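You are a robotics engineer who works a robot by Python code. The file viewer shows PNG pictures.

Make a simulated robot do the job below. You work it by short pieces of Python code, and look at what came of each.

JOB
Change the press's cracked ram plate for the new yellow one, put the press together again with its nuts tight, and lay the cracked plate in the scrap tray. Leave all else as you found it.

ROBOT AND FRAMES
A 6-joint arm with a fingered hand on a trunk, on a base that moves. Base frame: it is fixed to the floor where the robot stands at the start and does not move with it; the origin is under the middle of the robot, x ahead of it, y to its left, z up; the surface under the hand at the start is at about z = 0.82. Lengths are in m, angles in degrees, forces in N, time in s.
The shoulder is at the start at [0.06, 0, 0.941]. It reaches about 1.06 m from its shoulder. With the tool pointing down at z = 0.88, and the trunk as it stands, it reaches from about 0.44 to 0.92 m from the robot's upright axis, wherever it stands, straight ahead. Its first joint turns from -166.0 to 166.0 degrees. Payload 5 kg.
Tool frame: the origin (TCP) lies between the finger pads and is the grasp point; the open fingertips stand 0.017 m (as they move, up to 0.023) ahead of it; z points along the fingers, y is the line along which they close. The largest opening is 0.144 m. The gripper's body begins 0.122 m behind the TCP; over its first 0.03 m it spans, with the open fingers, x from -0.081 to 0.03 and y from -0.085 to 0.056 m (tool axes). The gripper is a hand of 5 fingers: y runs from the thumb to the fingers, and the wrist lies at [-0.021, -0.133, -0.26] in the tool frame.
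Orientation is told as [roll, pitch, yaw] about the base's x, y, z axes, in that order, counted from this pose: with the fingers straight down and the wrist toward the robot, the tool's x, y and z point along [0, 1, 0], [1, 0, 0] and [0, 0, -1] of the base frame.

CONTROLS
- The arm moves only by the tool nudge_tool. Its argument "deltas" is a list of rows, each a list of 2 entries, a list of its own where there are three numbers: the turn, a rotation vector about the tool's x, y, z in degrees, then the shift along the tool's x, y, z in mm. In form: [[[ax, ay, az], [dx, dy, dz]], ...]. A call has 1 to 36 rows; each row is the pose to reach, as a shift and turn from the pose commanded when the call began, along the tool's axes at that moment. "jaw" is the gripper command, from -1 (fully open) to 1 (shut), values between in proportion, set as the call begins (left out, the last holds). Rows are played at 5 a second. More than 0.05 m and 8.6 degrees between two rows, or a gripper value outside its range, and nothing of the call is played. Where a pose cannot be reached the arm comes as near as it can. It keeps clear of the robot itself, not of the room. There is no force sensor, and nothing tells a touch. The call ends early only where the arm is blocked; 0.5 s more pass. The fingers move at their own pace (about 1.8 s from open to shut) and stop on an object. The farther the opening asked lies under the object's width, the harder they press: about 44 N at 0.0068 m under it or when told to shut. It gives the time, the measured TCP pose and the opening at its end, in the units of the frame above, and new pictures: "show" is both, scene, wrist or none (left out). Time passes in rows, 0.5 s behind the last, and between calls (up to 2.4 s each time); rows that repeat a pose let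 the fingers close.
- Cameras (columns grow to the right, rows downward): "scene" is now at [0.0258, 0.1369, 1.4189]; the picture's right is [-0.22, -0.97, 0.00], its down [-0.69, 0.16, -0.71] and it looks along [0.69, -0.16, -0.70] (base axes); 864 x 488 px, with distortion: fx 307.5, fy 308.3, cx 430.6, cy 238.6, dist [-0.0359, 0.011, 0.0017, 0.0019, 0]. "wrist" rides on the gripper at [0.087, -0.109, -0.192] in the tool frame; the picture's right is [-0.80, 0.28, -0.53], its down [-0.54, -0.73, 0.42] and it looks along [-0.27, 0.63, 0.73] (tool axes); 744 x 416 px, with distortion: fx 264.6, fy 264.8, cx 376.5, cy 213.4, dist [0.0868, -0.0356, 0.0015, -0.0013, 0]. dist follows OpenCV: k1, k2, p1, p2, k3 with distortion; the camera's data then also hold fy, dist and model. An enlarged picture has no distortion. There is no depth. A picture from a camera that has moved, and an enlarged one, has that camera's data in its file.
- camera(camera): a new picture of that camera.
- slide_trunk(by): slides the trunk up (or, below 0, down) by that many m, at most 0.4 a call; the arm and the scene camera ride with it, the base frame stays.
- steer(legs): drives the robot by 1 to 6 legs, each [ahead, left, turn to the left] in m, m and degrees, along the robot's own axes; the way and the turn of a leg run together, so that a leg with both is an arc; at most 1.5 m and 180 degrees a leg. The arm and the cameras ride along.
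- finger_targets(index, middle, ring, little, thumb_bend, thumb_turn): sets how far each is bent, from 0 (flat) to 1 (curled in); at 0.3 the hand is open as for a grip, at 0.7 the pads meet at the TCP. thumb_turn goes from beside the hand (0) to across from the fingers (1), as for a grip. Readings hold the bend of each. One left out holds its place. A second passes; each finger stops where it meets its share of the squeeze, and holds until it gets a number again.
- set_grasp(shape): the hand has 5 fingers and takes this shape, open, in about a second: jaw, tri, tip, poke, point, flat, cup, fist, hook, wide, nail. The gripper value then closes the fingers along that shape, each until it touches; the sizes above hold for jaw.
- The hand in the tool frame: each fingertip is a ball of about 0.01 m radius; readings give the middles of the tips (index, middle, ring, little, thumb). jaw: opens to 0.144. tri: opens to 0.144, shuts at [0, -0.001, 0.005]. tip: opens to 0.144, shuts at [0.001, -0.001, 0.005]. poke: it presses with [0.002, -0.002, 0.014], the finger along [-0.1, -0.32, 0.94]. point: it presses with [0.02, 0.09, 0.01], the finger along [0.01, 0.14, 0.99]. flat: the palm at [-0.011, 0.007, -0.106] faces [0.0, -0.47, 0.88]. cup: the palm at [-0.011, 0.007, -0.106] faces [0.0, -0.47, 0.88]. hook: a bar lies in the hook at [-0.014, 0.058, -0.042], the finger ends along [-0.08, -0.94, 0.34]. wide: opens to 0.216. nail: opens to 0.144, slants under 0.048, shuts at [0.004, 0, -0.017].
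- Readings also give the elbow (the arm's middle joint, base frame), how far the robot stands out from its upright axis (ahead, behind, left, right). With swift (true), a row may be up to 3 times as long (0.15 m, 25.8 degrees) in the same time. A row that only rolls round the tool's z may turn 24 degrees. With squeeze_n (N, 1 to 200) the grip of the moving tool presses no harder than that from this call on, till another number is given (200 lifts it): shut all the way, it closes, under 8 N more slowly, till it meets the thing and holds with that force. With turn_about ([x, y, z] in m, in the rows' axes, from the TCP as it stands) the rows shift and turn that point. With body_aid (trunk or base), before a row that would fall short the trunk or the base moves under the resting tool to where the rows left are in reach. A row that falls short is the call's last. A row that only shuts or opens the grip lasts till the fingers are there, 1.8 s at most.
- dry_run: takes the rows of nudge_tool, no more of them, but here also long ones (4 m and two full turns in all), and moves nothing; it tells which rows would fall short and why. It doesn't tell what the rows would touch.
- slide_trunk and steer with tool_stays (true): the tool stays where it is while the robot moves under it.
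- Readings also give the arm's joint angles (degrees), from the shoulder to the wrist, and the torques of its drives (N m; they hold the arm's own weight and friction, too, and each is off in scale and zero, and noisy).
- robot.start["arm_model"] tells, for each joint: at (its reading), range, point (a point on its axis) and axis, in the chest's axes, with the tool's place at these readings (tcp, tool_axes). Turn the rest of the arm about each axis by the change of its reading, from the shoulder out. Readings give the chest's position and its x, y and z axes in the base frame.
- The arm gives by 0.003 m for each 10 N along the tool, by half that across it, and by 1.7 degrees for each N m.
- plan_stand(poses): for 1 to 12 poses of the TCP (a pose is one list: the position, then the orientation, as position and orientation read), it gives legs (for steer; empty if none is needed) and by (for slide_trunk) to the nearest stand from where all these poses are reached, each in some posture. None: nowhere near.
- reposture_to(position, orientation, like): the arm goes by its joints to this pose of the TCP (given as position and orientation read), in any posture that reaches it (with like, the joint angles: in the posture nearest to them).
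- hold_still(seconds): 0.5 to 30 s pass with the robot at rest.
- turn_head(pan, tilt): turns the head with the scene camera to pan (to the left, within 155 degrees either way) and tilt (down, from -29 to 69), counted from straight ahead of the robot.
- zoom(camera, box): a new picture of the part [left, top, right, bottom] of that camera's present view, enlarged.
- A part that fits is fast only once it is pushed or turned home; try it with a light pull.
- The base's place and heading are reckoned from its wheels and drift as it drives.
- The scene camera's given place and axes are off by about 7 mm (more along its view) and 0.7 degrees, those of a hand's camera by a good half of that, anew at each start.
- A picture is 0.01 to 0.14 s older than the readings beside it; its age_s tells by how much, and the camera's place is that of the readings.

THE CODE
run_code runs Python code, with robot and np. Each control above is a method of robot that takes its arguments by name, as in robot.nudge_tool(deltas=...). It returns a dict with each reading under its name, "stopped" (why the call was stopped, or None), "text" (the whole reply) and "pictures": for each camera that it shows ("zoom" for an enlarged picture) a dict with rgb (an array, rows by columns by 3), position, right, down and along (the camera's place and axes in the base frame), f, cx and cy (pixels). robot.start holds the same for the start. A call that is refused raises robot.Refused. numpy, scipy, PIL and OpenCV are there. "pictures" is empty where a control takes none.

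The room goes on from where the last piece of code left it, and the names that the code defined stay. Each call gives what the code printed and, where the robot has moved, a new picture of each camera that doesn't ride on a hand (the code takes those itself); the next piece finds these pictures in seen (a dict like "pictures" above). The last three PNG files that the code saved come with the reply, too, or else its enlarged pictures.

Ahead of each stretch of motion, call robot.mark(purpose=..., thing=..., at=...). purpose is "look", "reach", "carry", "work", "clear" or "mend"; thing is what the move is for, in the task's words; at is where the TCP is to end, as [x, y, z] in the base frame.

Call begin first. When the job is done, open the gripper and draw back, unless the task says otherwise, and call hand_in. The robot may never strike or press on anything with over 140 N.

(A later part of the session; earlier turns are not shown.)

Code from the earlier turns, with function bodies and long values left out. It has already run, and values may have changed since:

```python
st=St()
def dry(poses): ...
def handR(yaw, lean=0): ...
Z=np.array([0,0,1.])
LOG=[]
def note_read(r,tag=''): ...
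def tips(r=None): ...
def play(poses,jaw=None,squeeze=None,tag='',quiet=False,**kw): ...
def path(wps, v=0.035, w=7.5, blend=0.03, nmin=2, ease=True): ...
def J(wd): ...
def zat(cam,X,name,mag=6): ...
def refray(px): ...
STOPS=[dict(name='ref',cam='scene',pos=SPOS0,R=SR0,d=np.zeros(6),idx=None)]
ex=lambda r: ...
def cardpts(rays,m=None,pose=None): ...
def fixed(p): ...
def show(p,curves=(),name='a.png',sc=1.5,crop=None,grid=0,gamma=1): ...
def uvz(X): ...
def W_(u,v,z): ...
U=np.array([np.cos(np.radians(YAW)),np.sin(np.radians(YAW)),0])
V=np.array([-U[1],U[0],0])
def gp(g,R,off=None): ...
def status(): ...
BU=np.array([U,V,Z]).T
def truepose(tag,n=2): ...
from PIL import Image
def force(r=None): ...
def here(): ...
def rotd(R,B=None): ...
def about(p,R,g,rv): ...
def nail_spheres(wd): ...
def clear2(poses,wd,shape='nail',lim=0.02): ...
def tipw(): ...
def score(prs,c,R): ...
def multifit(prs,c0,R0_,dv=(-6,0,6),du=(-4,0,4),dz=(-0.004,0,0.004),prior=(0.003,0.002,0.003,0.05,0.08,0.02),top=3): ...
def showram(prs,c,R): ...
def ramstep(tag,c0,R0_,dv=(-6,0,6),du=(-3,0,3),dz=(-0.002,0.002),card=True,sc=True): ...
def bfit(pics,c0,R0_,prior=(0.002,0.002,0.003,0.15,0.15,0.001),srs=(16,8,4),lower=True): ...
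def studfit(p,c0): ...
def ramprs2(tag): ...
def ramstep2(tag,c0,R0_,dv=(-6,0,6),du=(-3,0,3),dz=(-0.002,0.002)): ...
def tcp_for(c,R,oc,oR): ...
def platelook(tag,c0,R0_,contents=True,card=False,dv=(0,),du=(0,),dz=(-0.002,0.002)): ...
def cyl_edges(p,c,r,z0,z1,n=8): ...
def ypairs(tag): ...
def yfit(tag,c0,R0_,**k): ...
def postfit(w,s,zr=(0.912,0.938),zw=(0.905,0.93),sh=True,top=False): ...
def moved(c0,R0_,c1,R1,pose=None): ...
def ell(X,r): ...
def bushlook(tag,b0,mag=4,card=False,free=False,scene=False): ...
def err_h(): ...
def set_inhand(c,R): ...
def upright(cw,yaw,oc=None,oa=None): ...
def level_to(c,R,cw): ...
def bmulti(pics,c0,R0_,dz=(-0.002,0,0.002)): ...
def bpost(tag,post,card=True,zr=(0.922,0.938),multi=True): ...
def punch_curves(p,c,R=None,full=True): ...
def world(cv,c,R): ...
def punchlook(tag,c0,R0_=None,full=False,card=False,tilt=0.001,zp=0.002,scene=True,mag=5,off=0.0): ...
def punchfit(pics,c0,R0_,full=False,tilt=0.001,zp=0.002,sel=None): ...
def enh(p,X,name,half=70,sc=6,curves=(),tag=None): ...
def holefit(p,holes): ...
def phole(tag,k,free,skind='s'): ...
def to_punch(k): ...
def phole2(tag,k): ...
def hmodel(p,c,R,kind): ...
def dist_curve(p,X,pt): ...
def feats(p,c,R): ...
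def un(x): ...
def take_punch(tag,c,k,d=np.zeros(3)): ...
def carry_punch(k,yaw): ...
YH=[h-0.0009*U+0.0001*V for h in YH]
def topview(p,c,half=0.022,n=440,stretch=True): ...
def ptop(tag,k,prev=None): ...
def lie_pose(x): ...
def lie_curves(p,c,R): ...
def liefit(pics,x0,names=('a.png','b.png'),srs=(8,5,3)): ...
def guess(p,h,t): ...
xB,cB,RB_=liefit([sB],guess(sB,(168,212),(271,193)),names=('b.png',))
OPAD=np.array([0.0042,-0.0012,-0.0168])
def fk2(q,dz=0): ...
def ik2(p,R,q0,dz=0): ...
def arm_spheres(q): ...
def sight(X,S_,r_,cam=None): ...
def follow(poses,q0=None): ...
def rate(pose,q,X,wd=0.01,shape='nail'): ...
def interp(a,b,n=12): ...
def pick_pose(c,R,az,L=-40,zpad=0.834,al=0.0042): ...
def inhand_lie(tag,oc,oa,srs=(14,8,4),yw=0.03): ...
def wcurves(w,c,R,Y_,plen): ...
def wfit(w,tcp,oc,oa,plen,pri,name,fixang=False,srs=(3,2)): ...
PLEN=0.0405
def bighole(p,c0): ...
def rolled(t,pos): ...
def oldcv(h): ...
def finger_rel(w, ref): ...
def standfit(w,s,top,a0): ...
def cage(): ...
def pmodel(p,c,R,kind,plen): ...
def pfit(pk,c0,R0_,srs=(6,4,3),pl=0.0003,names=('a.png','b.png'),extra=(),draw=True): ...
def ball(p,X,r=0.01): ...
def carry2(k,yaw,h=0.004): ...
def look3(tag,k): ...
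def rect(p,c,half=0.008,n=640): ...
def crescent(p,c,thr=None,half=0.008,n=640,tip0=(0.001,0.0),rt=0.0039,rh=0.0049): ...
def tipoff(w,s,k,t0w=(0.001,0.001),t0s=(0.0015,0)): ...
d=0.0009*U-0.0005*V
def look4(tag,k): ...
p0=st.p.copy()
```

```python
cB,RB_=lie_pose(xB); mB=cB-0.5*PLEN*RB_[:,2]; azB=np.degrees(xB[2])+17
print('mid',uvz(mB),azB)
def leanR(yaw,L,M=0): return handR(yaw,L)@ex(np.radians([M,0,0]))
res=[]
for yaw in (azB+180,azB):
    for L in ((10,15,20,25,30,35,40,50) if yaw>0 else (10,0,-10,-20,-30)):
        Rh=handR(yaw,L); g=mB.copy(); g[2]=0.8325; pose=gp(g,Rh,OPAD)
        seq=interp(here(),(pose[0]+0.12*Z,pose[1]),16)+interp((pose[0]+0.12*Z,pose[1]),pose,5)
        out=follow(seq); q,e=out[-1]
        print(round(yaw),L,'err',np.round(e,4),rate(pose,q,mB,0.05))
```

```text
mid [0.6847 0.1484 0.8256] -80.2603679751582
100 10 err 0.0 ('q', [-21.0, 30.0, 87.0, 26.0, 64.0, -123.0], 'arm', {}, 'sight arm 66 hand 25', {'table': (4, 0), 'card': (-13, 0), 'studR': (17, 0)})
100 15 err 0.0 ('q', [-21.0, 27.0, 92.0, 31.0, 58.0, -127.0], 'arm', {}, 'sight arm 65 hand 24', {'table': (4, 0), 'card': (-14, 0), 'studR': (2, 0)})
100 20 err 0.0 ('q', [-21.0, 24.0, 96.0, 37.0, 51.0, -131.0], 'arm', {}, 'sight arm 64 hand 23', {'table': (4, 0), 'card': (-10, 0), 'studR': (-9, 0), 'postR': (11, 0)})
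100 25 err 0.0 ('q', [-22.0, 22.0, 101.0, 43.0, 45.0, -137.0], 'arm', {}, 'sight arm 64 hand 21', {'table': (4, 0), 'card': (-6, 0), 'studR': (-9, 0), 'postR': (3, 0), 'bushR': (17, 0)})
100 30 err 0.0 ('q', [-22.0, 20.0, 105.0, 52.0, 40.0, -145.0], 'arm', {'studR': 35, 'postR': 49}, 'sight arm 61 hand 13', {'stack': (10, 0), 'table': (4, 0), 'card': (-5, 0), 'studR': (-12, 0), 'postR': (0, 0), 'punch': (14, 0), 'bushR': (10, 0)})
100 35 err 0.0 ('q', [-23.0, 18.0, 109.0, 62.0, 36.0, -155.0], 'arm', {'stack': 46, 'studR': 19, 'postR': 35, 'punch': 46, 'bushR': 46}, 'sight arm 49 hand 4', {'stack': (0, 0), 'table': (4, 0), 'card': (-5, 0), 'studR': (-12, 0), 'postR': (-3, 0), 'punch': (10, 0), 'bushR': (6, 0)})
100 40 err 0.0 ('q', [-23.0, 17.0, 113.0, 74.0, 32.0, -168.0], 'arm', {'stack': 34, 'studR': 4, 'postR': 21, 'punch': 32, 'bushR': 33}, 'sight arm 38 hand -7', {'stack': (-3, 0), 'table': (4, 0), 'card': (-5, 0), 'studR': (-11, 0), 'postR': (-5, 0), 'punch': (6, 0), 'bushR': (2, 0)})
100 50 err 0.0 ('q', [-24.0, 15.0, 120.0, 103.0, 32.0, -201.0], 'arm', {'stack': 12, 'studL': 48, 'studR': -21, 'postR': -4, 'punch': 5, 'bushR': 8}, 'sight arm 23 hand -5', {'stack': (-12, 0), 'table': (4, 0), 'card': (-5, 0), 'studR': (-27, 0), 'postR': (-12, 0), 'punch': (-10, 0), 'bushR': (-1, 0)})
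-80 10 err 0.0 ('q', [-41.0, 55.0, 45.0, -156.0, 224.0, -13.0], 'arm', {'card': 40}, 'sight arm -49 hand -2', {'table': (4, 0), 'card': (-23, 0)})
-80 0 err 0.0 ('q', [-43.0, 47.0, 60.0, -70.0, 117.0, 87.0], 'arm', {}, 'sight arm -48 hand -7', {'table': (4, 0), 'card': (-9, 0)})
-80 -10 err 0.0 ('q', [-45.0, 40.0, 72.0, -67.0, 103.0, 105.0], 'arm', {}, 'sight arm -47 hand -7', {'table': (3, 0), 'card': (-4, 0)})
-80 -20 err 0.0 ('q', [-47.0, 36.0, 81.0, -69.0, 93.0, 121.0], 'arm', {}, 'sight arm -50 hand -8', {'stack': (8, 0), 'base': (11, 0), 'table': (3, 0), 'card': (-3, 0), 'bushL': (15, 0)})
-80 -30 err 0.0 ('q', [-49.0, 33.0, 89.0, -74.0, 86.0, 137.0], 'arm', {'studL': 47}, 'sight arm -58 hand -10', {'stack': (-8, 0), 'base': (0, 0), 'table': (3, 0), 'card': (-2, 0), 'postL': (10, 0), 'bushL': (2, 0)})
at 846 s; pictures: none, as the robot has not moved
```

```python
cp=cardpts(refray(np.array([[0,800.],[1090,800],[1090,0]]))); print([(uvz(x)*1000).round(1) for x in cp])
nc=np.cross(cp[0]-cp[1],cp[2]-cp[1]); nc/=np.linalg.norm(nc); nc*=np.sign(nc[2]); print('normal',uvz(nc))
def cardd(X): return (X-cp[1])@nc
print('head centre to card',cardd(cB-0.0046*RB_[:,2])*1000-6.4,'top rim',cardd(cB)*1000-6.4)
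for yaw in (-80,-76,-73):
  for L in (-10,-15,-20):
    Rh=handR(yaw,L); g=W_(0.6832,0.1485,0.8325); pose=gp(g,Rh,OPAD); S_,r_=nail_spheres(0.05); X=pose[0]+S_@pose[1].T; d=(cardd(X)-r_)*1000
    pads=pose[0]+np.array([[0.004,0.035,-0.017],[0.003,-0.036,-0.018]])@pose[1].T
    print(yaw,L,'index',d[:15].min().round(1),'thumb',d[15:30].min().round(1),'curled',d[30:75].min().round(1),'palm',d[75:99].min().round(1),'cam',d[99:105].min().round(1),'wrist',d[105:].min().round(1),'pads',(cardd(pads)*1000-10).round(1),clear2([pose],0.05))
s=fixed(zat('scene',mB,'s195a',6)); show(s,lie_curves(s,cB,RB_),'a.png',sc=1.3)
```

```text
[array([681.3, 365.8, 825. ]), array([ 873.9,  428.3, 1165.5]), array([1021.7,  457.8, 1424.5])]
normal [-0.8633 -0.066   0.5003]
head centre to card 3.1852366275448993 top rim 2.560365716572308
-80 -10 index 15.8 thumb 0.9 curled 37.4 palm 59.3 cam 29.3 wrist 80.0 pads [12.9  2.2] {'table': (3, 0), 'card': (-2, 0)}
-80 -15 index 15.8 thumb 1.3 curled 38.3 palm 65.7 cam 45.7 wrist 89.5 pads [12.9  2.2] {'stack': (15, 0), 'base': (17, 0), 'table': (3, 0), 'card': (-2, 0)}
-80 -20 index 15.9 thumb 1.5 curled 38.9 palm 71.7 cam 61.5 wrist 97.9 pads [12.9  2.2] {'stack': (7, 0), 'base': (10, 0), 'table': (3, 0), 'card': (-1, 0), 'bushL': (14, 0)}
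-76 -10 index 13.0 thumb 3.7 curled 37.2 palm 57.0 cam 35.3 wrist 85.3 pads [10.8  4.3] {'table': (3, 0), 'card': (1, 0)}
-76 -15 index 13.1 thumb 4.1 curled 38.1 palm 63.5 cam 51.8 wrist 94.9 pads [10.8  4.3] {'stack': (16, 0), 'base': (18, 0), 'table': (3, 0), 'card': (1, 0)}
-76 -20 index 13.1 thumb 4.3 curled 38.8 palm 69.6 cam 67.8 wrist 103.4 pads [10.8  4.3] {'stack': (6, 0), 'base': (11, 0), 'table': (3, 0), 'card': (2, 0), 'postL': (18, 0), 'bushL': (13, 0)}
-73 -10 index 10.9 thumb 5.8 curled 37.0 palm 55.3 cam 39.9 wrist 89.1 pads [9.2 5.9] {'table': (3, 0), 'card': (3, 0)}
-73 -15 index 11.0 thumb 6.2 curled 37.9 palm 61.9 cam 56.5 wrist 98.7 pads [9.2 5.9] {'stack': (15, 0), 'base': (19, 0), 'table': (3, 0), 'card': (4, 0)}
-73 -20 index 11.0 thumb 6.4 curled 38.6 palm 67.9 cam 72.6 wrist 107.3 pads [9.2 5.9] {'stack': (6, 0), 'base': (12, 0), 'table': (3, 0), 'card': (4, 0), 'studL': (20, 0), 'postL': (16, 0), 'bushL': (11, 0)}
at 846 s; pictures: s195a.png, a.png
```

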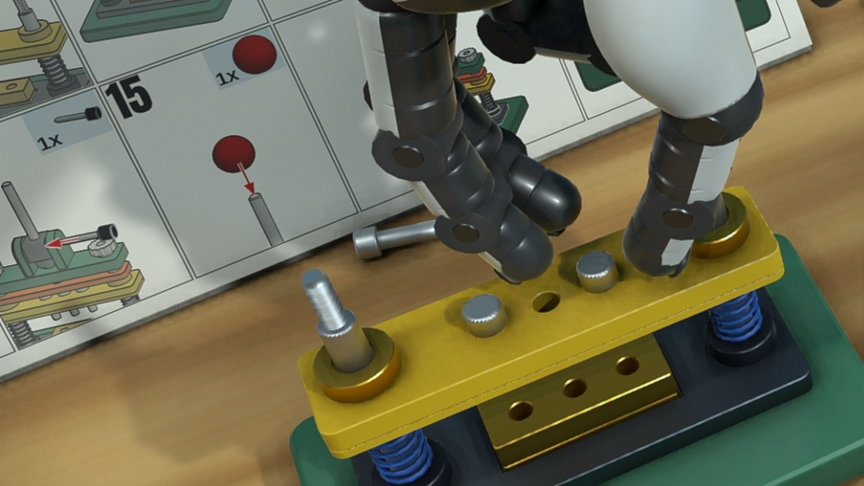

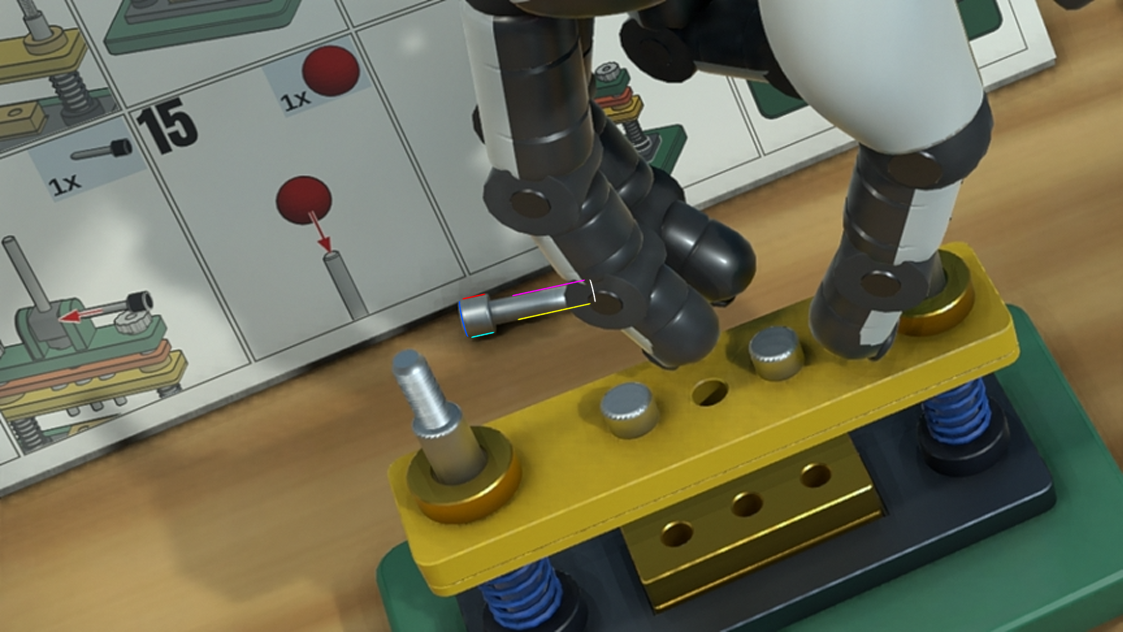

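```python
RhB=handR(-75,-10); gB=W_(0.6832,0.1485,0.8325)
def levelpads(Rh,wd=0.06):
    dv=Rh@np.array([0.002,wd,0.0025]); ax=np.cross(dv,Z); ax/=np.linalg.norm(ax); t=np.arctan2(dv[2],np.linalg.norm(dv[:2])); return ex(-t*ax)@Rh
RhB=levelpads(RhB); print((RhB@np.array([0.002,0.06,0.0025]))[2], rotd(RhB@handR(-75,-10).T@BU))
poseB=gp(gB,RhB,OPAD); hovB=(poseB[0]+0.04*Z-0.003*U,RhB)
ps=path([(st.p+0.035*Z,st.R),(W_(0.565,0.11,1.02),handR(30,0)),(W_(0.635,0.14,0.99),handR(-45,-5)),(W_(0.672,0.148,0.93),RhB),hovB],v=0.03,w=8,blend=0.025)
print(len(ps),clear2(ps,0.021,'tri',0.03),clear2([hovB],0.144,'nail',0.03),clear2([hovB],0.144,'tri',0.03))
out=follow(ps)
for (q,e),po in list(zip(out,ps))[::3]+[(out[-1],ps[-1])]: print(round(e,4),rate(po,q,mB,0.021,'tri')[:4])
print(dry(ps))
```

```text
-3.3859354725566585e-20 [-2.02 -0.01 -0.  ]
24 {'stack': (19, 0), 'table': (18, 23), 'card': (10, 23), 'studR': (6, 0), 'postR': (9, 0), 'punch': (16, 0), 'bushR': (17, 0)} {'card': (18, 0)} {'table': (16, 0), 'card': (5, 0)}
0.0 ('q', [-11.0, -4.0, 113.0, 26.0, 68.0, -96.0], 'arm', {})
0.0 ('q', [-16.0, -9.0, 111.0, 18.0, 60.0, -70.0], 'arm', {})
0.0 ('q', [-27.0, -10.0, 108.0, -10.0, 52.0, -20.0], 'arm', {})
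0.0 ('q', [-36.0, -6.0, 106.0, -36.0, 56.0, 23.0], 'arm', {})
0.0 ('q', [-42.0, 1.0, 99.0, -54.0, 70.0, 51.0], 'arm', {})
0.0 ('q', [-45.0, 12.0, 87.0, -65.0, 90.0, 68.0], 'arm', {})
0.0 ('q', [-46.0, 25.0, 76.0, -72.0, 106.0, 83.0], 'arm', {})
0.0 ('q', [-46.0, 35.0, 72.0, -72.0, 108.0, 95.0], 'arm', {})
0.0 ('q', [-46.0, 36.0, 73.0, -71.0, 104.0, 99.0], 'arm', {})
every row is in reach
fingertips at the last pose, as now bent (base frame): [[0.623, 0.322, 0.852], [0.6, 0.316, 0.848], [0.555, 0.338, 0.926], [0.538, 0.335, 0.932], [0.601, 0.358, 0.85]]
at 846 s; pictures: scene
```

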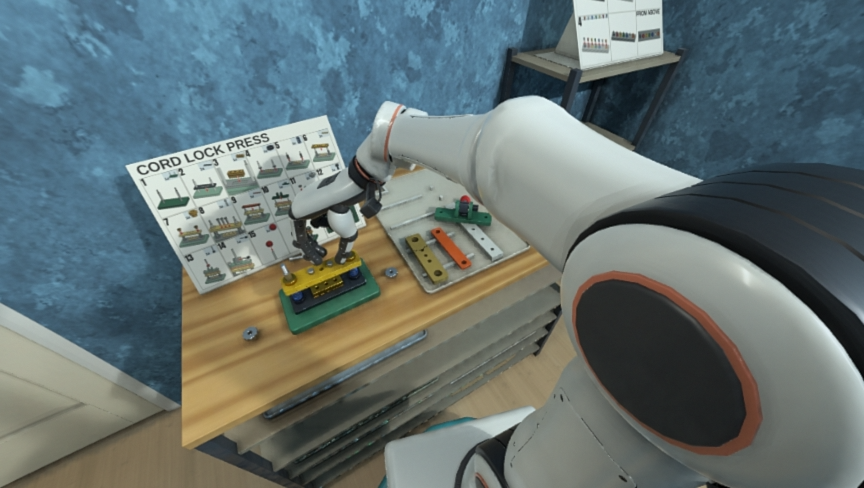

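```python
hovB=(poseB[0]+0.052*Z-0.005*U,RhB)
ps=path([(st.p+0.04*Z,st.R),(W_(0.565,0.11,1.02),handR(30,0)),(W_(0.635,0.14,0.99),handR(-45,-5)),(W_(0.670,0.148,0.93),RhB),hovB],v=0.03,w=8,blend=0.025)
print(clear2(ps,0.021,'tri',0.03),clear2([hovB],0.144,'tri',0.03))
robot.mark(purpose='mend',thing='dropped punch by the card',at=[float(x) for x in poseB[0]])
r=play(ps)
r=robot.set_grasp(shape='nail'); note_read(r); print(status())
p=robot.camera(camera='wrist')['pictures']['wrist']; Image.fromarray(p['rgb']).save('b.png')
truepose('196',3)
if np.linalg.norm(st.tp-st.p)>0.006: STOPS.pop(); st.tp,st.tR=st.mp.copy(),st.mR.copy(); print('using measured')
w=fixed(zat('wrist',mB,'w196a',4)); enh(w,mB,'a.png',half=130,sc=3.5,curves=lie_curves(w,cB,RB_))
```

```text
{'stack': (19, 0), 'table': (30, 23), 'card': (18, 23), 'studR': (6, 0), 'postR': (9, 0), 'punch': (16, 0), 'bushR': (17, 0)} {'table': (28, 0), 'card': (13, 0)}
t 852.1 pos [0.6059, 0.337, 0.8668] ori [10.0, -2.0, -75.1] w 0.0203 | err mm [ 1.4 -1.2 -0.5] deg [-0.01  0.08 -0.1 ] stopped: None
t 853 err [ 1.  -1.  -0.6] w 0.1291 tips [[0.5, 79.5, 3.6], [0.4, -81.8, 3.3]]
true-cmd uvz mm [ 153.6 -167.2   47.6] z 0.9148
using measured
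at 857 s; pictures: scene, b.png, w196a.png, a.png
```

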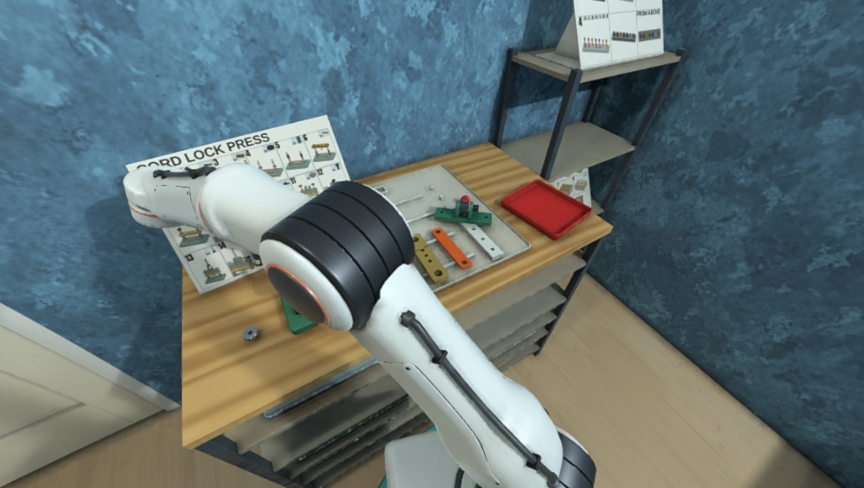

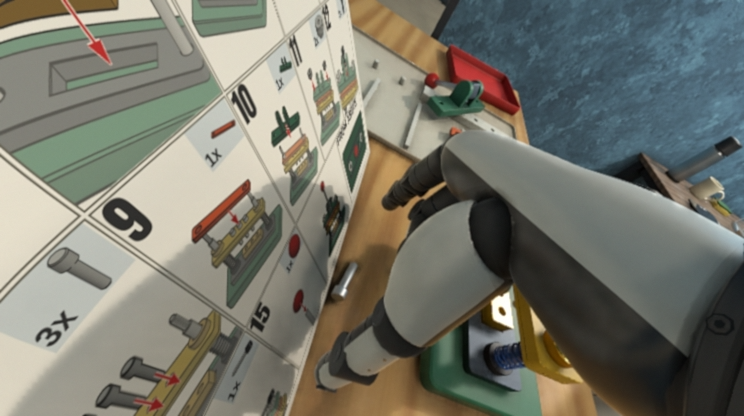

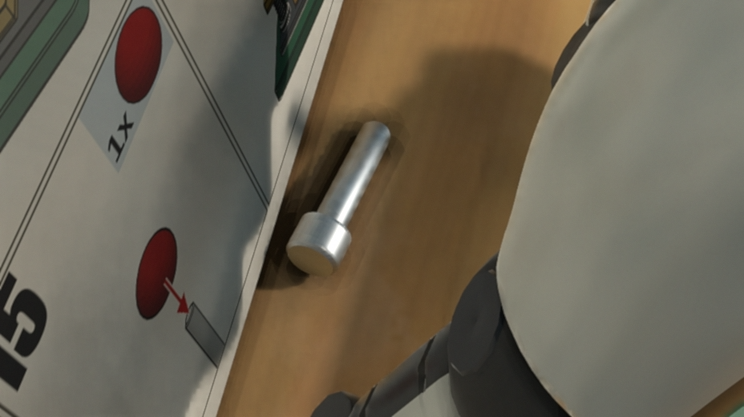

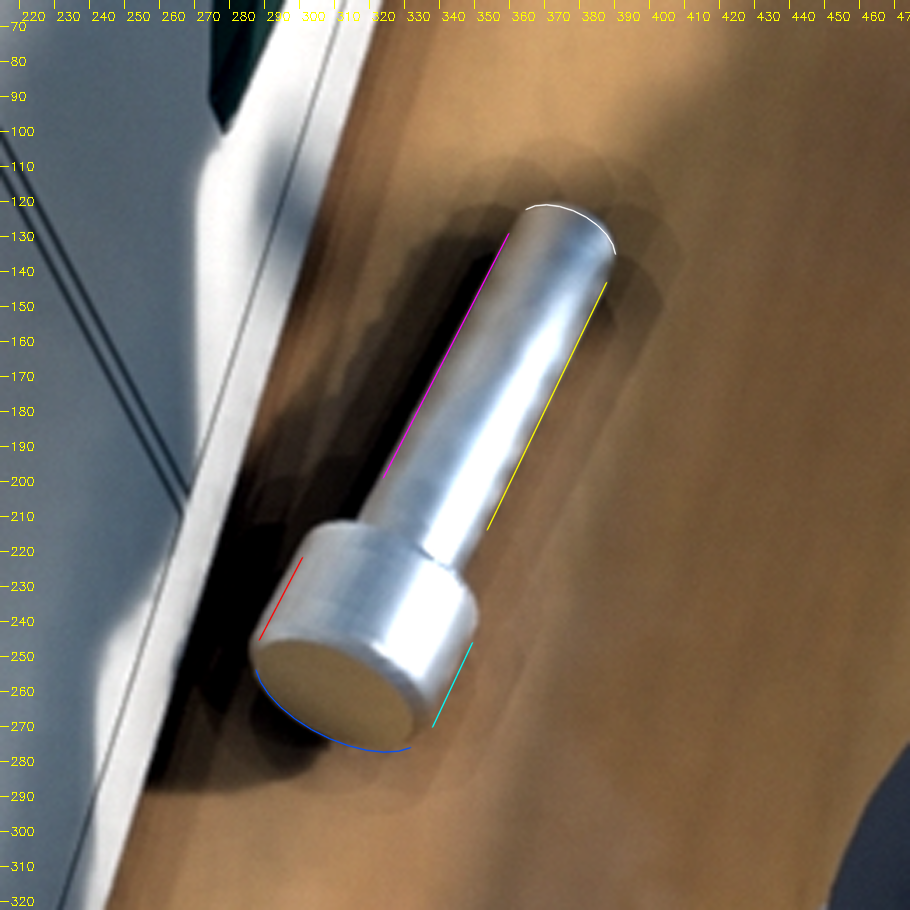

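```python
seen_=set()
for L_ in LOG:
    r_=L_['r']
    if r_.get('shape')=='nail':
        k=round(r_['width']/0.003)
        if k not in seen_:
            seen_.add(k); print(r_['width'],(np.array(r_['fingertips'])[[0,4]]*1000).round(1).tolist(),r_['bend'])
x_,c_,R_=liefit([w],xB,names=('a.png',))
```

```text
0.1343 [[0.2, 78.9, 5.5], [-0.3, -81.8, 2.9]] [0.31, 0.92, 0.95, 0.96, 0.34, 0.98]
0.042 [[4.1, 31.6, -16.5], [1.4, -33.3, -18.3]] [0.69, 0.93, 0.95, 0.96, 0.48, 1.0]
0.0229 [[3.4, 19.6, -17.2], [4.5, -20.7, -18.5]] [0.73, 0.97, 0.98, 1.0, 0.49, 1.0]
0.018 [[3.7, 18.1, -15.4], [3.2, -21.0, -18.6]] [0.73, 1.0, 1.0, 1.0, 0.49, 1.0]
0.1325 [[0.7, 78.9, 5.3], [0.0, -82.4, 3.6]] [0.31, 0.91, 0.95, 0.96, 0.34, 0.98]
0.0455 [[2.3, 34.0, -16.2], [1.8, -35.1, -17.8]] [0.67, 0.93, 0.95, 0.96, 0.48, 1.0]
0.0342 [[3.3, 26.3, -15.9], [3.1, -28.2, -18.1]] [0.71, 0.96, 0.98, 0.99, 0.48, 1.0]
0.0308 [[2.6, 23.2, -16.1], [3.1, -26.5, -18.9]] [0.72, 1.0, 1.0, 1.0, 0.48, 1.0]
0.0109 [[4.3, 13.5, -15.3], [2.9, -17.3, -18.0]] [0.74, 0.93, 0.95, 0.96, 0.53, 1.0]
0.0103 [[4.0, 13.4, -17.4], [4.4, -15.7, -18.1]] [0.74, 1.0, 1.0, 1.0, 0.53, 1.0]
0.1398 [[0.2, 76.2, 5.9], [-0.2, -81.6, 2.9]] [0.32, 0.93, 0.95, 0.96, 0.31, 0.98]
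0.0278 [[3.1, 24.8, -15.7], [2.8, -25.9, -17.2]] [0.71, 0.93, 0.95, 0.96, 0.48, 1.0]
0.016 [[3.9, 17.1, -15.7], [2.9, -23.0, -17.8]] [0.73, 0.93, 0.95, 0.96, 0.48, 1.0]
0.0357 [[2.8, 28.6, -15.8], [2.6, -29.5, -17.8]] [0.71, 0.93, 0.95, 0.96, 0.48, 1.0]
0.0218 [[4.2, 19.9, -16.4], [2.5, -22.6, -18.1]] [0.72, 0.93, 0.95, 0.96, 0.49, 1.0]
0.0074 [[5.3, 12.9, -14.5], [3.3, -17.0, -17.6]] [0.74, 0.96, 0.98, 0.99, 0.52, 1.0]
0.0028 [[5.4, 9.4, -15.8], [2.6, -13.7, -18.8]] [0.75, 1.0, 1.0, 1.0, 0.54, 1.0]
0.0 [[5.0, 6.3, -16.9], [2.8, -9.6, -19.0]] [0.76, 1.0, 1.0, 1.0, 0.56, 1.0]
0.1291 [[0.5, 79.5, 3.6], [0.4, -81.8, 3.3]] [0.31, 0.92, 0.95, 0.96, 0.34, 0.98]
fit: n 63 med|res| 0.25
 lying: top [687.8 168.4 827.1] az -98.0 tip [682.1 128.4 824. ]
at 857 s; pictures: a.png
```

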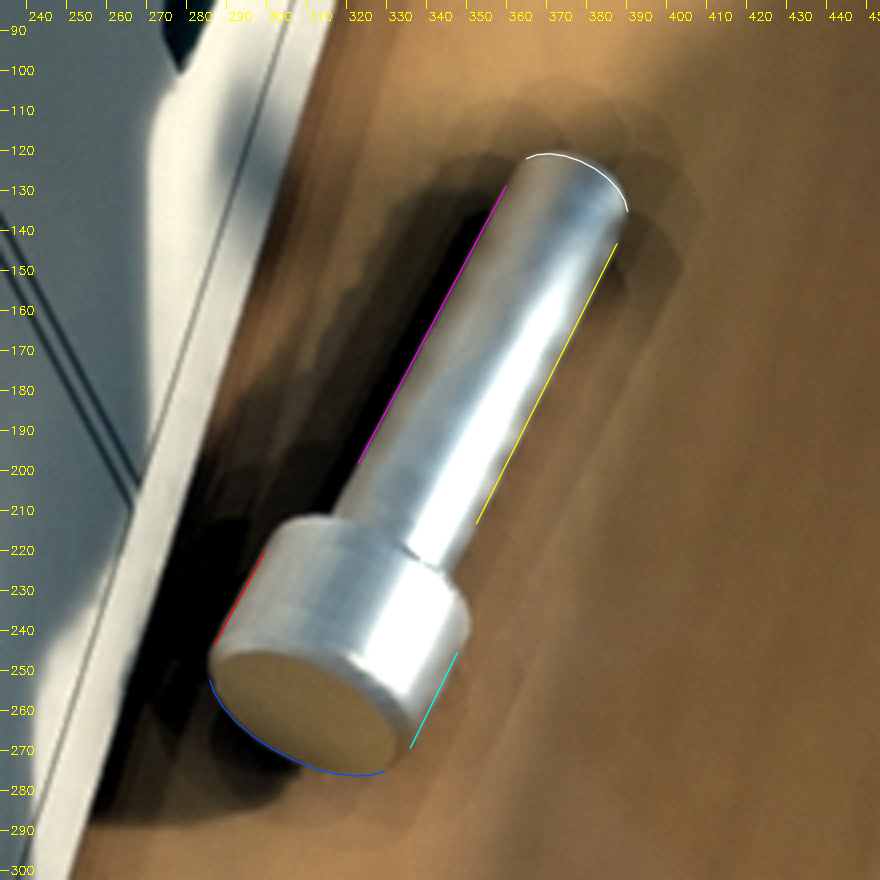

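```python
OPB=np.array([0.0022,-0.0006,-0.0168]); RhB=levelpads(handR(-75.5,-10),0.07); gB=W_(0.6835,0.1484,0.8325); poseB=gp(gB,RhB,OPB)
tg=(poseB[0]+0.014*Z-0.001*U,RhB)
ps=[(st.p+(tg[0]-st.p)*t,RhB) for t in (0.02,0.06,0.14,0.26,0.42,0.6,0.78,0.92,1)]
r=play(ps,jaw=J(0.050),squeeze=5); st.tp,st.tR=st.mp.copy(),st.mR.copy(); print(status(),tipw(),force())
w=fixed(zat('wrist',mB+0.008*Z,'w197a',3.2)); x_,c_,R_=liefit([w],x_,names=('a.png',))
```

```text
t 861.0 pos [0.6085, 0.3387, 0.8285] ori [10.0, -2.1, -75.5] w 0.0495 | err mm [-1.8 -1.9 -1.1] deg [-0.37 -0.04 -0.  ] stopped: None
t 861 err [-1.8 -1.9 -1.1] w 0.0495 tips [[2.0, 34.1, -15.0], [0.9, -36.2, -15.7]] [[678.8, 112.5, 844.9], [680.7, 182.8, 842.8]] F uvz [-0.9 -0.3 -1.6] M [-0.28 -0.06 -0.03]
fit: n 60 med|res| 0.23
 lying: top [686.8 168.  827.1] az -98.1 tip [681.1 128.  824. ]
at 861 s; pictures: scene, w197a.png, a.png
```

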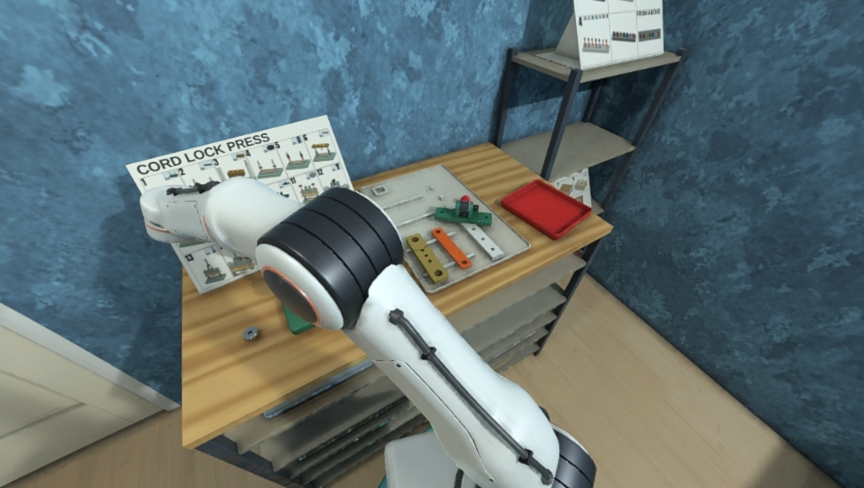

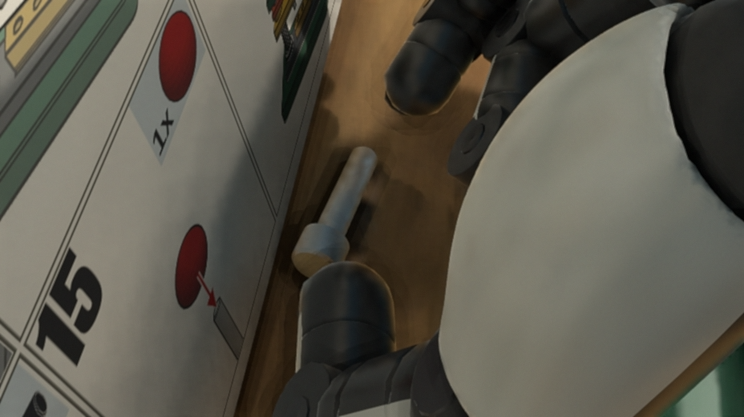

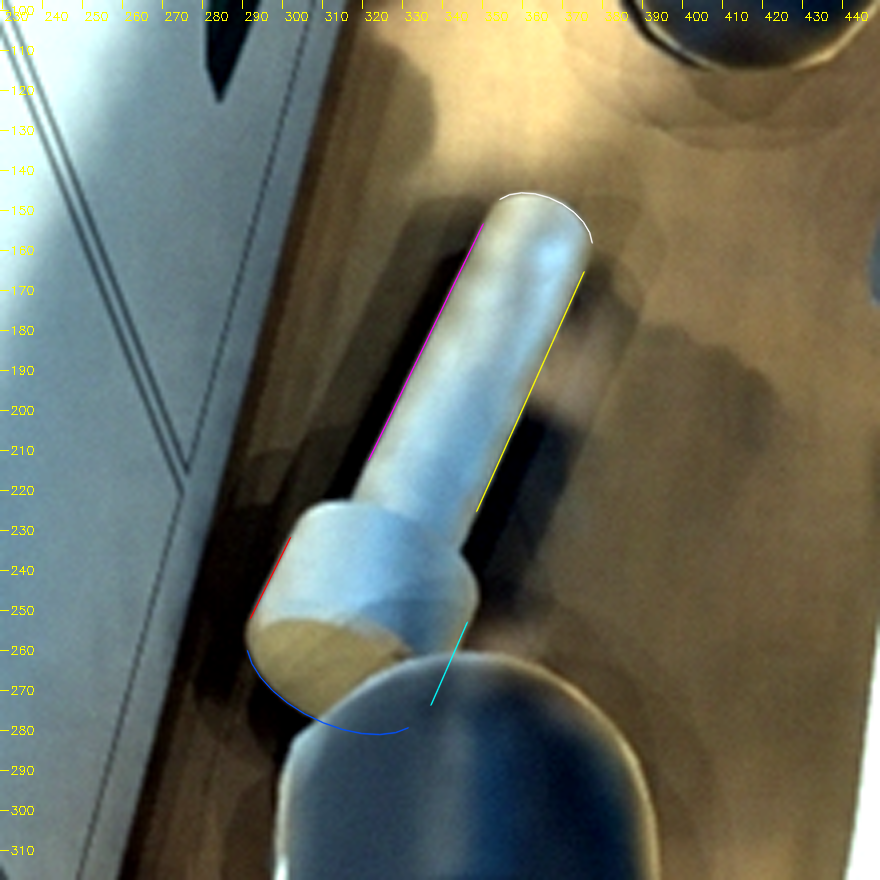

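```python
gm=st.p+st.R@np.array([0.0015,-0.001,-0.0153])
p1,R1=about(st.p,st.R,gm,np.array([0,0,-1.5])+2.2*U)
print('pad change',[(uvz(p1+R1@t-(st.p+st.R@t))*1000).round(1) for t in tips()[[0,4]]])
d=0.0013*U+0.0002*V; p0=st.p.copy()
ps=[(p0+(p1+d-p0)*t-z*Z,R1) for t,z in ((0.6,0.002),(1,0.005),(1,0.008),(1,0.0105),(1,0.0113))]
r=play(ps); st.tp,st.tR=st.mp.copy(),st.mR.copy(); print(status(),tipw(),force())
w=fixed(zat('wrist',mB+0.004*Z,'w198a',3.2)); x_,c_,R_=liefit([w],x_,names=('a.png',))
```

```text
pad change [array([-0.9,  0. , -1.3]), array([ 0.9, -0. ,  1.4])]
t 862.2 pos [0.6111, 0.339, 0.8186] ori [9.9, 0.1, -77.1] w 0.0495 | err mm [-0.2 -2.7  0.3] deg [-0.37 -0.05 -0.1 ] stopped: None
t 862 err [-0.2 -2.7  0.3] w 0.0495 tips [[2.0, 34.1, -15.0], [0.9, -36.2, -15.7]] [[680.5, 111.5, 833.7], [684.3, 181.7, 834.3]] F uvz [-0.6 -0.3 -0.7] M [-0.2   0.03 -0.04]
fit: n 61 med|res| 0.13
 lying: top [686.3 169.3 827.1] az -97.9 tip [680.7 129.3 824. ]
at 862 s; pictures: scene, w198a.png, a.png
```

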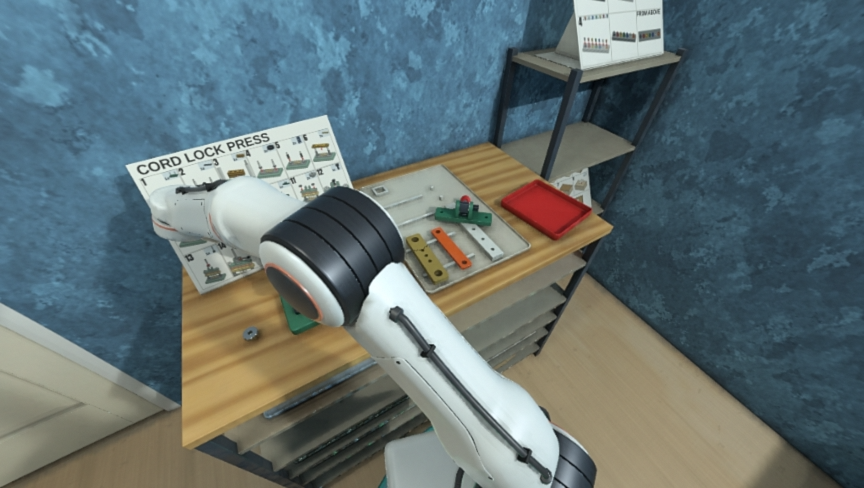

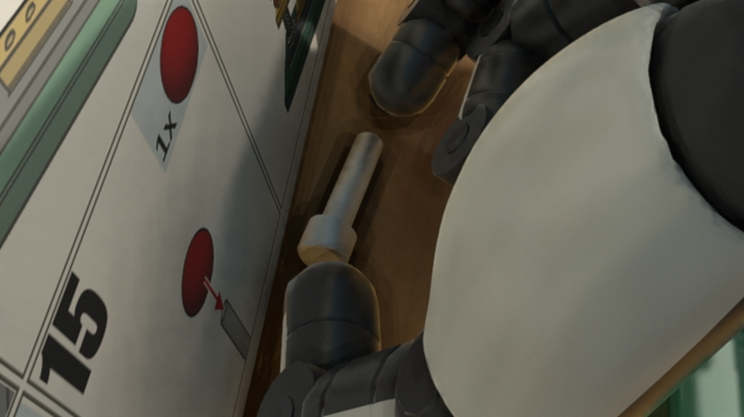

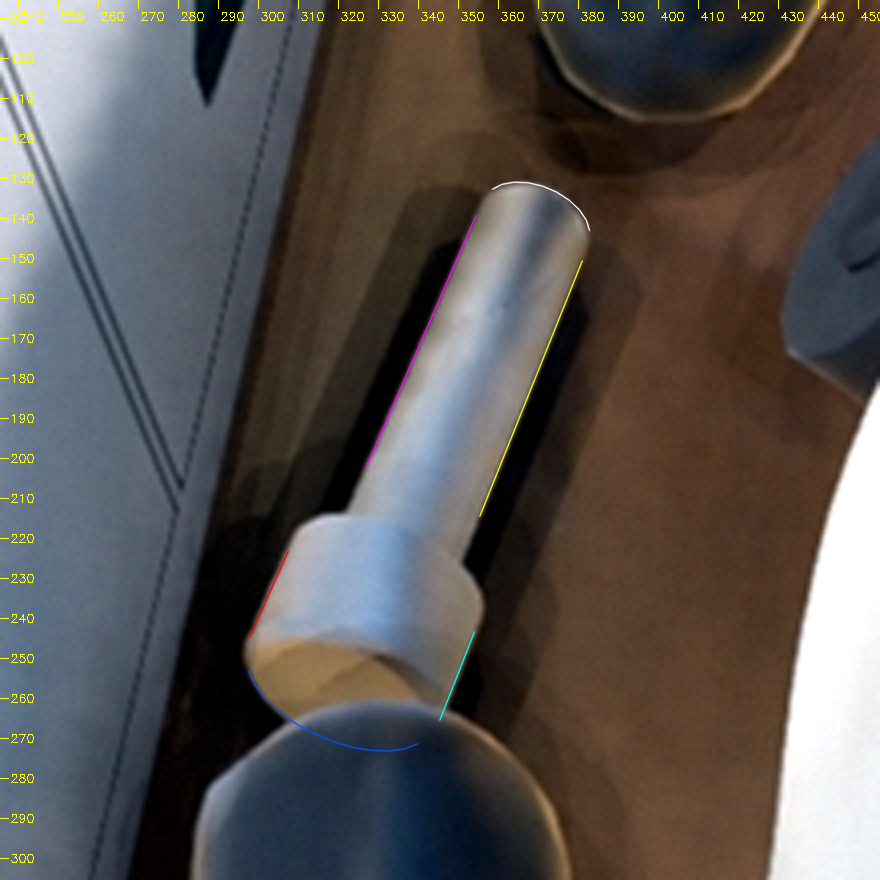

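```python
p0=st.p.copy(); d=0.0018*V-0.0003*U
r=play([(p0+d-0.0012*Z,st.R),(p0+d-0.002*Z,st.R)],quiet=True); st.tp,st.tR=st.mp.copy(),st.mR.copy(); print(status(),tipw(),force())
r=play([(st.p-0.0006*Z,st.R)]*5,jaw=1,squeeze=5,quiet=True); st.tp,st.tR=st.mp.copy(),st.mR.copy(); print(status(),tipw(),force())
w=fixed(zat('wrist',mB+0.004*Z,'w199a',3.2)); enh(w,mB,'a.png',half=110,sc=4,curves=lie_curves(w,c_,R_))
```

```text
t 863 err [-1.1 -0.3 -0.3] w 0.0493 tips [[2.0, 34.1, -15.0], [0.9, -36.2, -15.7]] [[680.0, 115.8, 831.1], [683.8, 186.1, 831.7]] F uvz [-0.9 -0.5  1.4] M [-0.15 -0.1   0.01]
t 865 err [-1.2 -0.6  0. ] w 0.0340 tips [[3.1, 26.3, -16.2], [3.7, -30.7, -19.0]] [[681.3, 123.3, 832.2], [685.4, 180.2, 835.1]] F uvz [-0.2 -0.3  1.7] M [-0.14 -0.03  0.01]
at 865 s; pictures: scene, w199a.png, a.png
```

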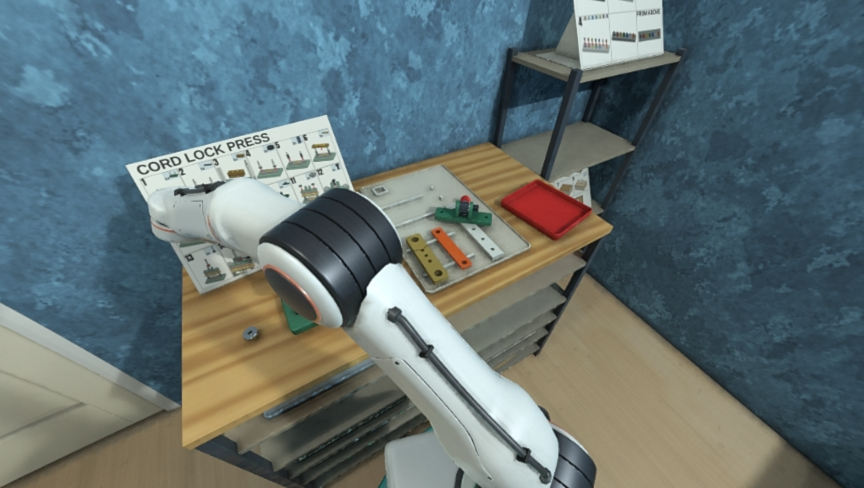

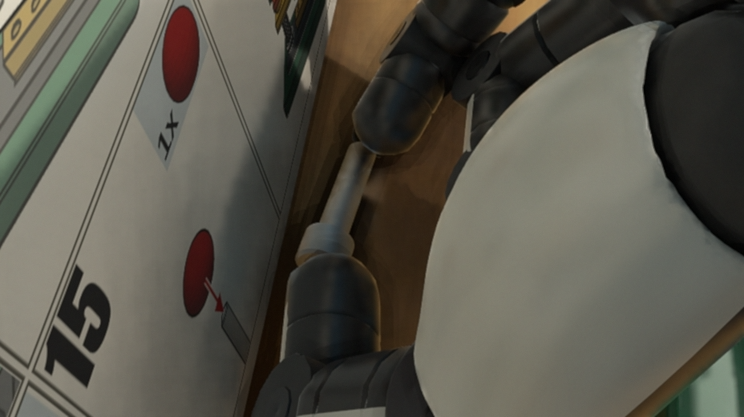

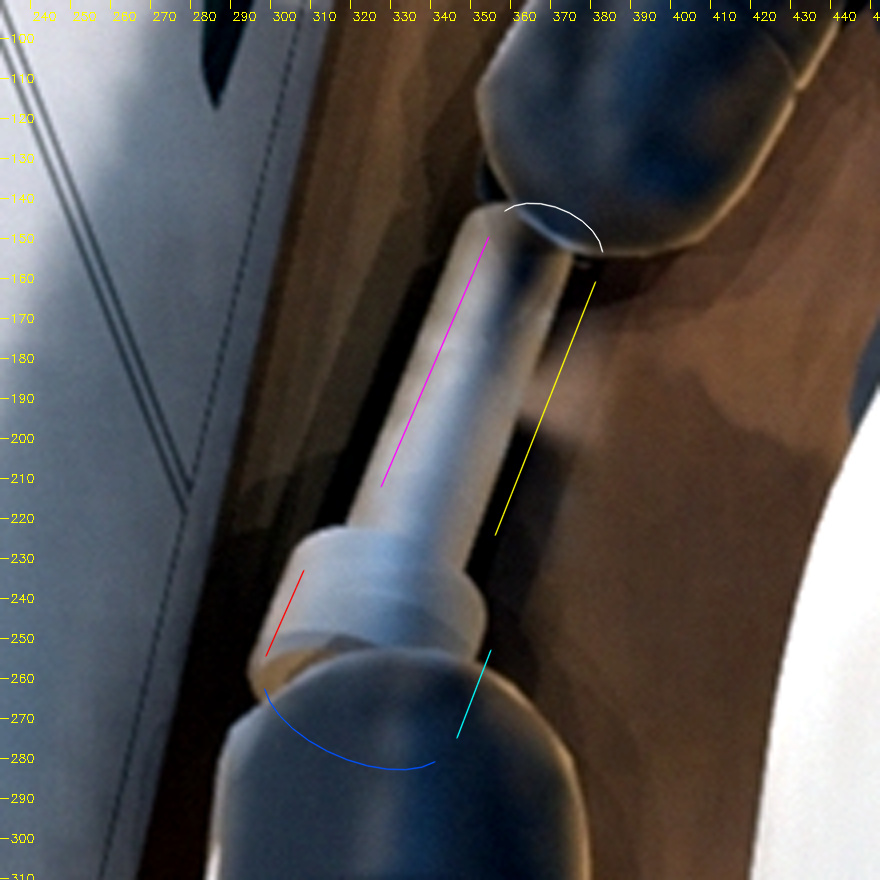

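```python
p0=st.p.copy(); ZLIFT0=st.mp[2]; POSE_PICKB=(st.mp.copy(),st.mR.copy())
r=play([(p0+z*Z-0.15*z*U,st.R) for z in (0.002,0.005,0.009,0.013)],quiet=True); st.tp,st.tR=st.mp.copy(),st.mR.copy(); print(status(),tipw(),force())
w=fixed(zat('wrist',mB+0.017*Z,'w200a',3.2)); enh(w,mB+0.013*Z,'a.png',half=110,sc=4,curves=lie_curves(w,c_+0.013*Z-0.002*U,R_))
q0=[-11.4,-4.0,0,114.4,26.8,66.1,-96.6]
for hv in (0.125,0.02,0.25):
  for az in (-19,0,20,40,60,90):
    xx=np.array([0.42,hv,np.radians(az)]); cc,RR=lie_pose(xx); po=pick_pose(cc,RR,xx[2]+np.radians(2),L=-37,zpad=0.833)
    out=follow(interp((W_(0.45,0.1,0.95),handR(0)),(po[0]+0.05*Z,po[1]),14)+[po],q0); print(hv,az,round(out[-1][1],4),rate(po,out[-1][0],cc,0.026))
```

```text
t 866 err [-3.  -1.  -0.1] w 0.0338 tips [[2.9, 26.3, -15.7], [3.7, -30.7, -19.0]] [[677.3, 123.4, 844.5], [681.6, 180.3, 848.0]] F uvz [-0.9  0.4 -1.1] M [-0.12 -0.22  0.08]
0.125 -19 0.0 ('q', [-69.0, 10.0, 128.0, -72.0, 96.0, 165.0], 'arm', {}, 'sight arm -52 hand -18', {'table': (1, 0)})
0.125 0 0.0 ('q', [-71.0, -0.0, 139.0, -78.0, 83.0, 164.0], 'arm', {}, 'sight arm -24 hand -15', {'table': (1, 0)})
0.125 20 0.0 ('q', [-69.0, -12.0, 151.0, -86.0, 67.0, 162.0], 'arm', {}, 'sight arm 24 hand -16', {'table': (1, 0)})
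0.125 40 0.0 ('q', [-59.0, -24.0, 161.0, -94.0, 45.0, 158.0], 'arm', {}, 'sight arm 22 hand -4', {'base': (13, 0), 'table': (1, 0)})
0.125 60 0.0 ('q', [-38.0, -30.0, 164.0, -123.0, 11.0, 175.0], 'arm', {}, 'sight arm 42 hand -13', {'base': (2, 0), 'table': (1, 0)})
0.125 90 0.0 ('q', [-11.0, -17.0, 156.0, 79.0, 40.0, -82.0], 'arm', {}, 'sight arm 87 hand 12', {'stack': (14, 0), 'base': (-3, 0), 'table': (1, 0)})
0.02 -19 0.0 ('q', [-58.0, -1.0, 141.0, -75.0, 86.0, 165.0], 'arm', {}, 'sight arm -42 hand -12', {'table': (1, 0)})
0.02 0 0.0 ('q', [-58.0, -13.0, 152.0, -83.0, 73.0, 162.0], 'arm', {}, 'sight arm 6 hand -15', {'table': (1, 0)})
0.02 20 0.0 ('q', [-50.0, -27.0, 162.0, -90.0, 54.0, 156.0], 'arm', {}, 'sight arm 17 hand -7', {'table': (1, 0)})
0.02 40 0.0 ('q', [-28.0, -37.0, 168.0, -95.0, 19.0, 149.0], 'arm', {}, 'sight arm 35 hand -13', {'base': (19, 0), 'table': (1, 0)})
0.02 60 0.0 ('q', [-3.0, -32.0, 165.0, 91.0, 22.0, -67.0], 'arm', {}, 'sight arm 66 hand -7', {'base': (3, 0), 'table': (1, 0)})
0.02 90 0.0 ('q', [12.0, -11.0, 151.0, 60.0, 57.0, -92.0], 'arm', {}, 'sight arm 76 hand 13', {'base': (-3, 0), 'table': (1, 0)})
0.25 -19 0.0 ('q', [-78.0, 23.0, 108.0, -71.0, 107.0, 161.0], 'arm', {}, 'sight arm -45 hand -15', {'table': (1, 0)})
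0.25 0 0.0 ('q', [-81.0, 15.0, 121.0, -75.0, 92.0, 161.0], 'arm', {}, 'sight arm -33 hand -15', {'table': (1, 0)})
0.25 20 0.0 ('q', [-81.0, 5.0, 134.0, -81.0, 76.0, 162.0], 'arm', {}, 'sight arm -17 hand -13', {'table': (1, 0)})
0.25 40 0.0 ('q', [-77.0, -5.0, 145.0, -90.0, 58.0, 162.0], 'arm', {}, 'sight arm 23 hand -18', {'base': (13, 0), 'table': (1, 0)})
0.25 60 0.0 ('q', [-66.0, -14.0, 153.0, -105.0, 34.0, 165.0], 'arm', {}, 'sight arm 17 hand -7', {'base': (3, 0), 'table': (1, 0)})
0.25 90 0.0 ('q', [-40.0, -14.0, 153.0, 121.0, 18.0, -92.0], 'arm', {}, 'sight arm 56 hand -17', {'base': (5, 0), 'table': (1, 0)})
at 866 s; pictures: scene, w200a.png, a.png
```

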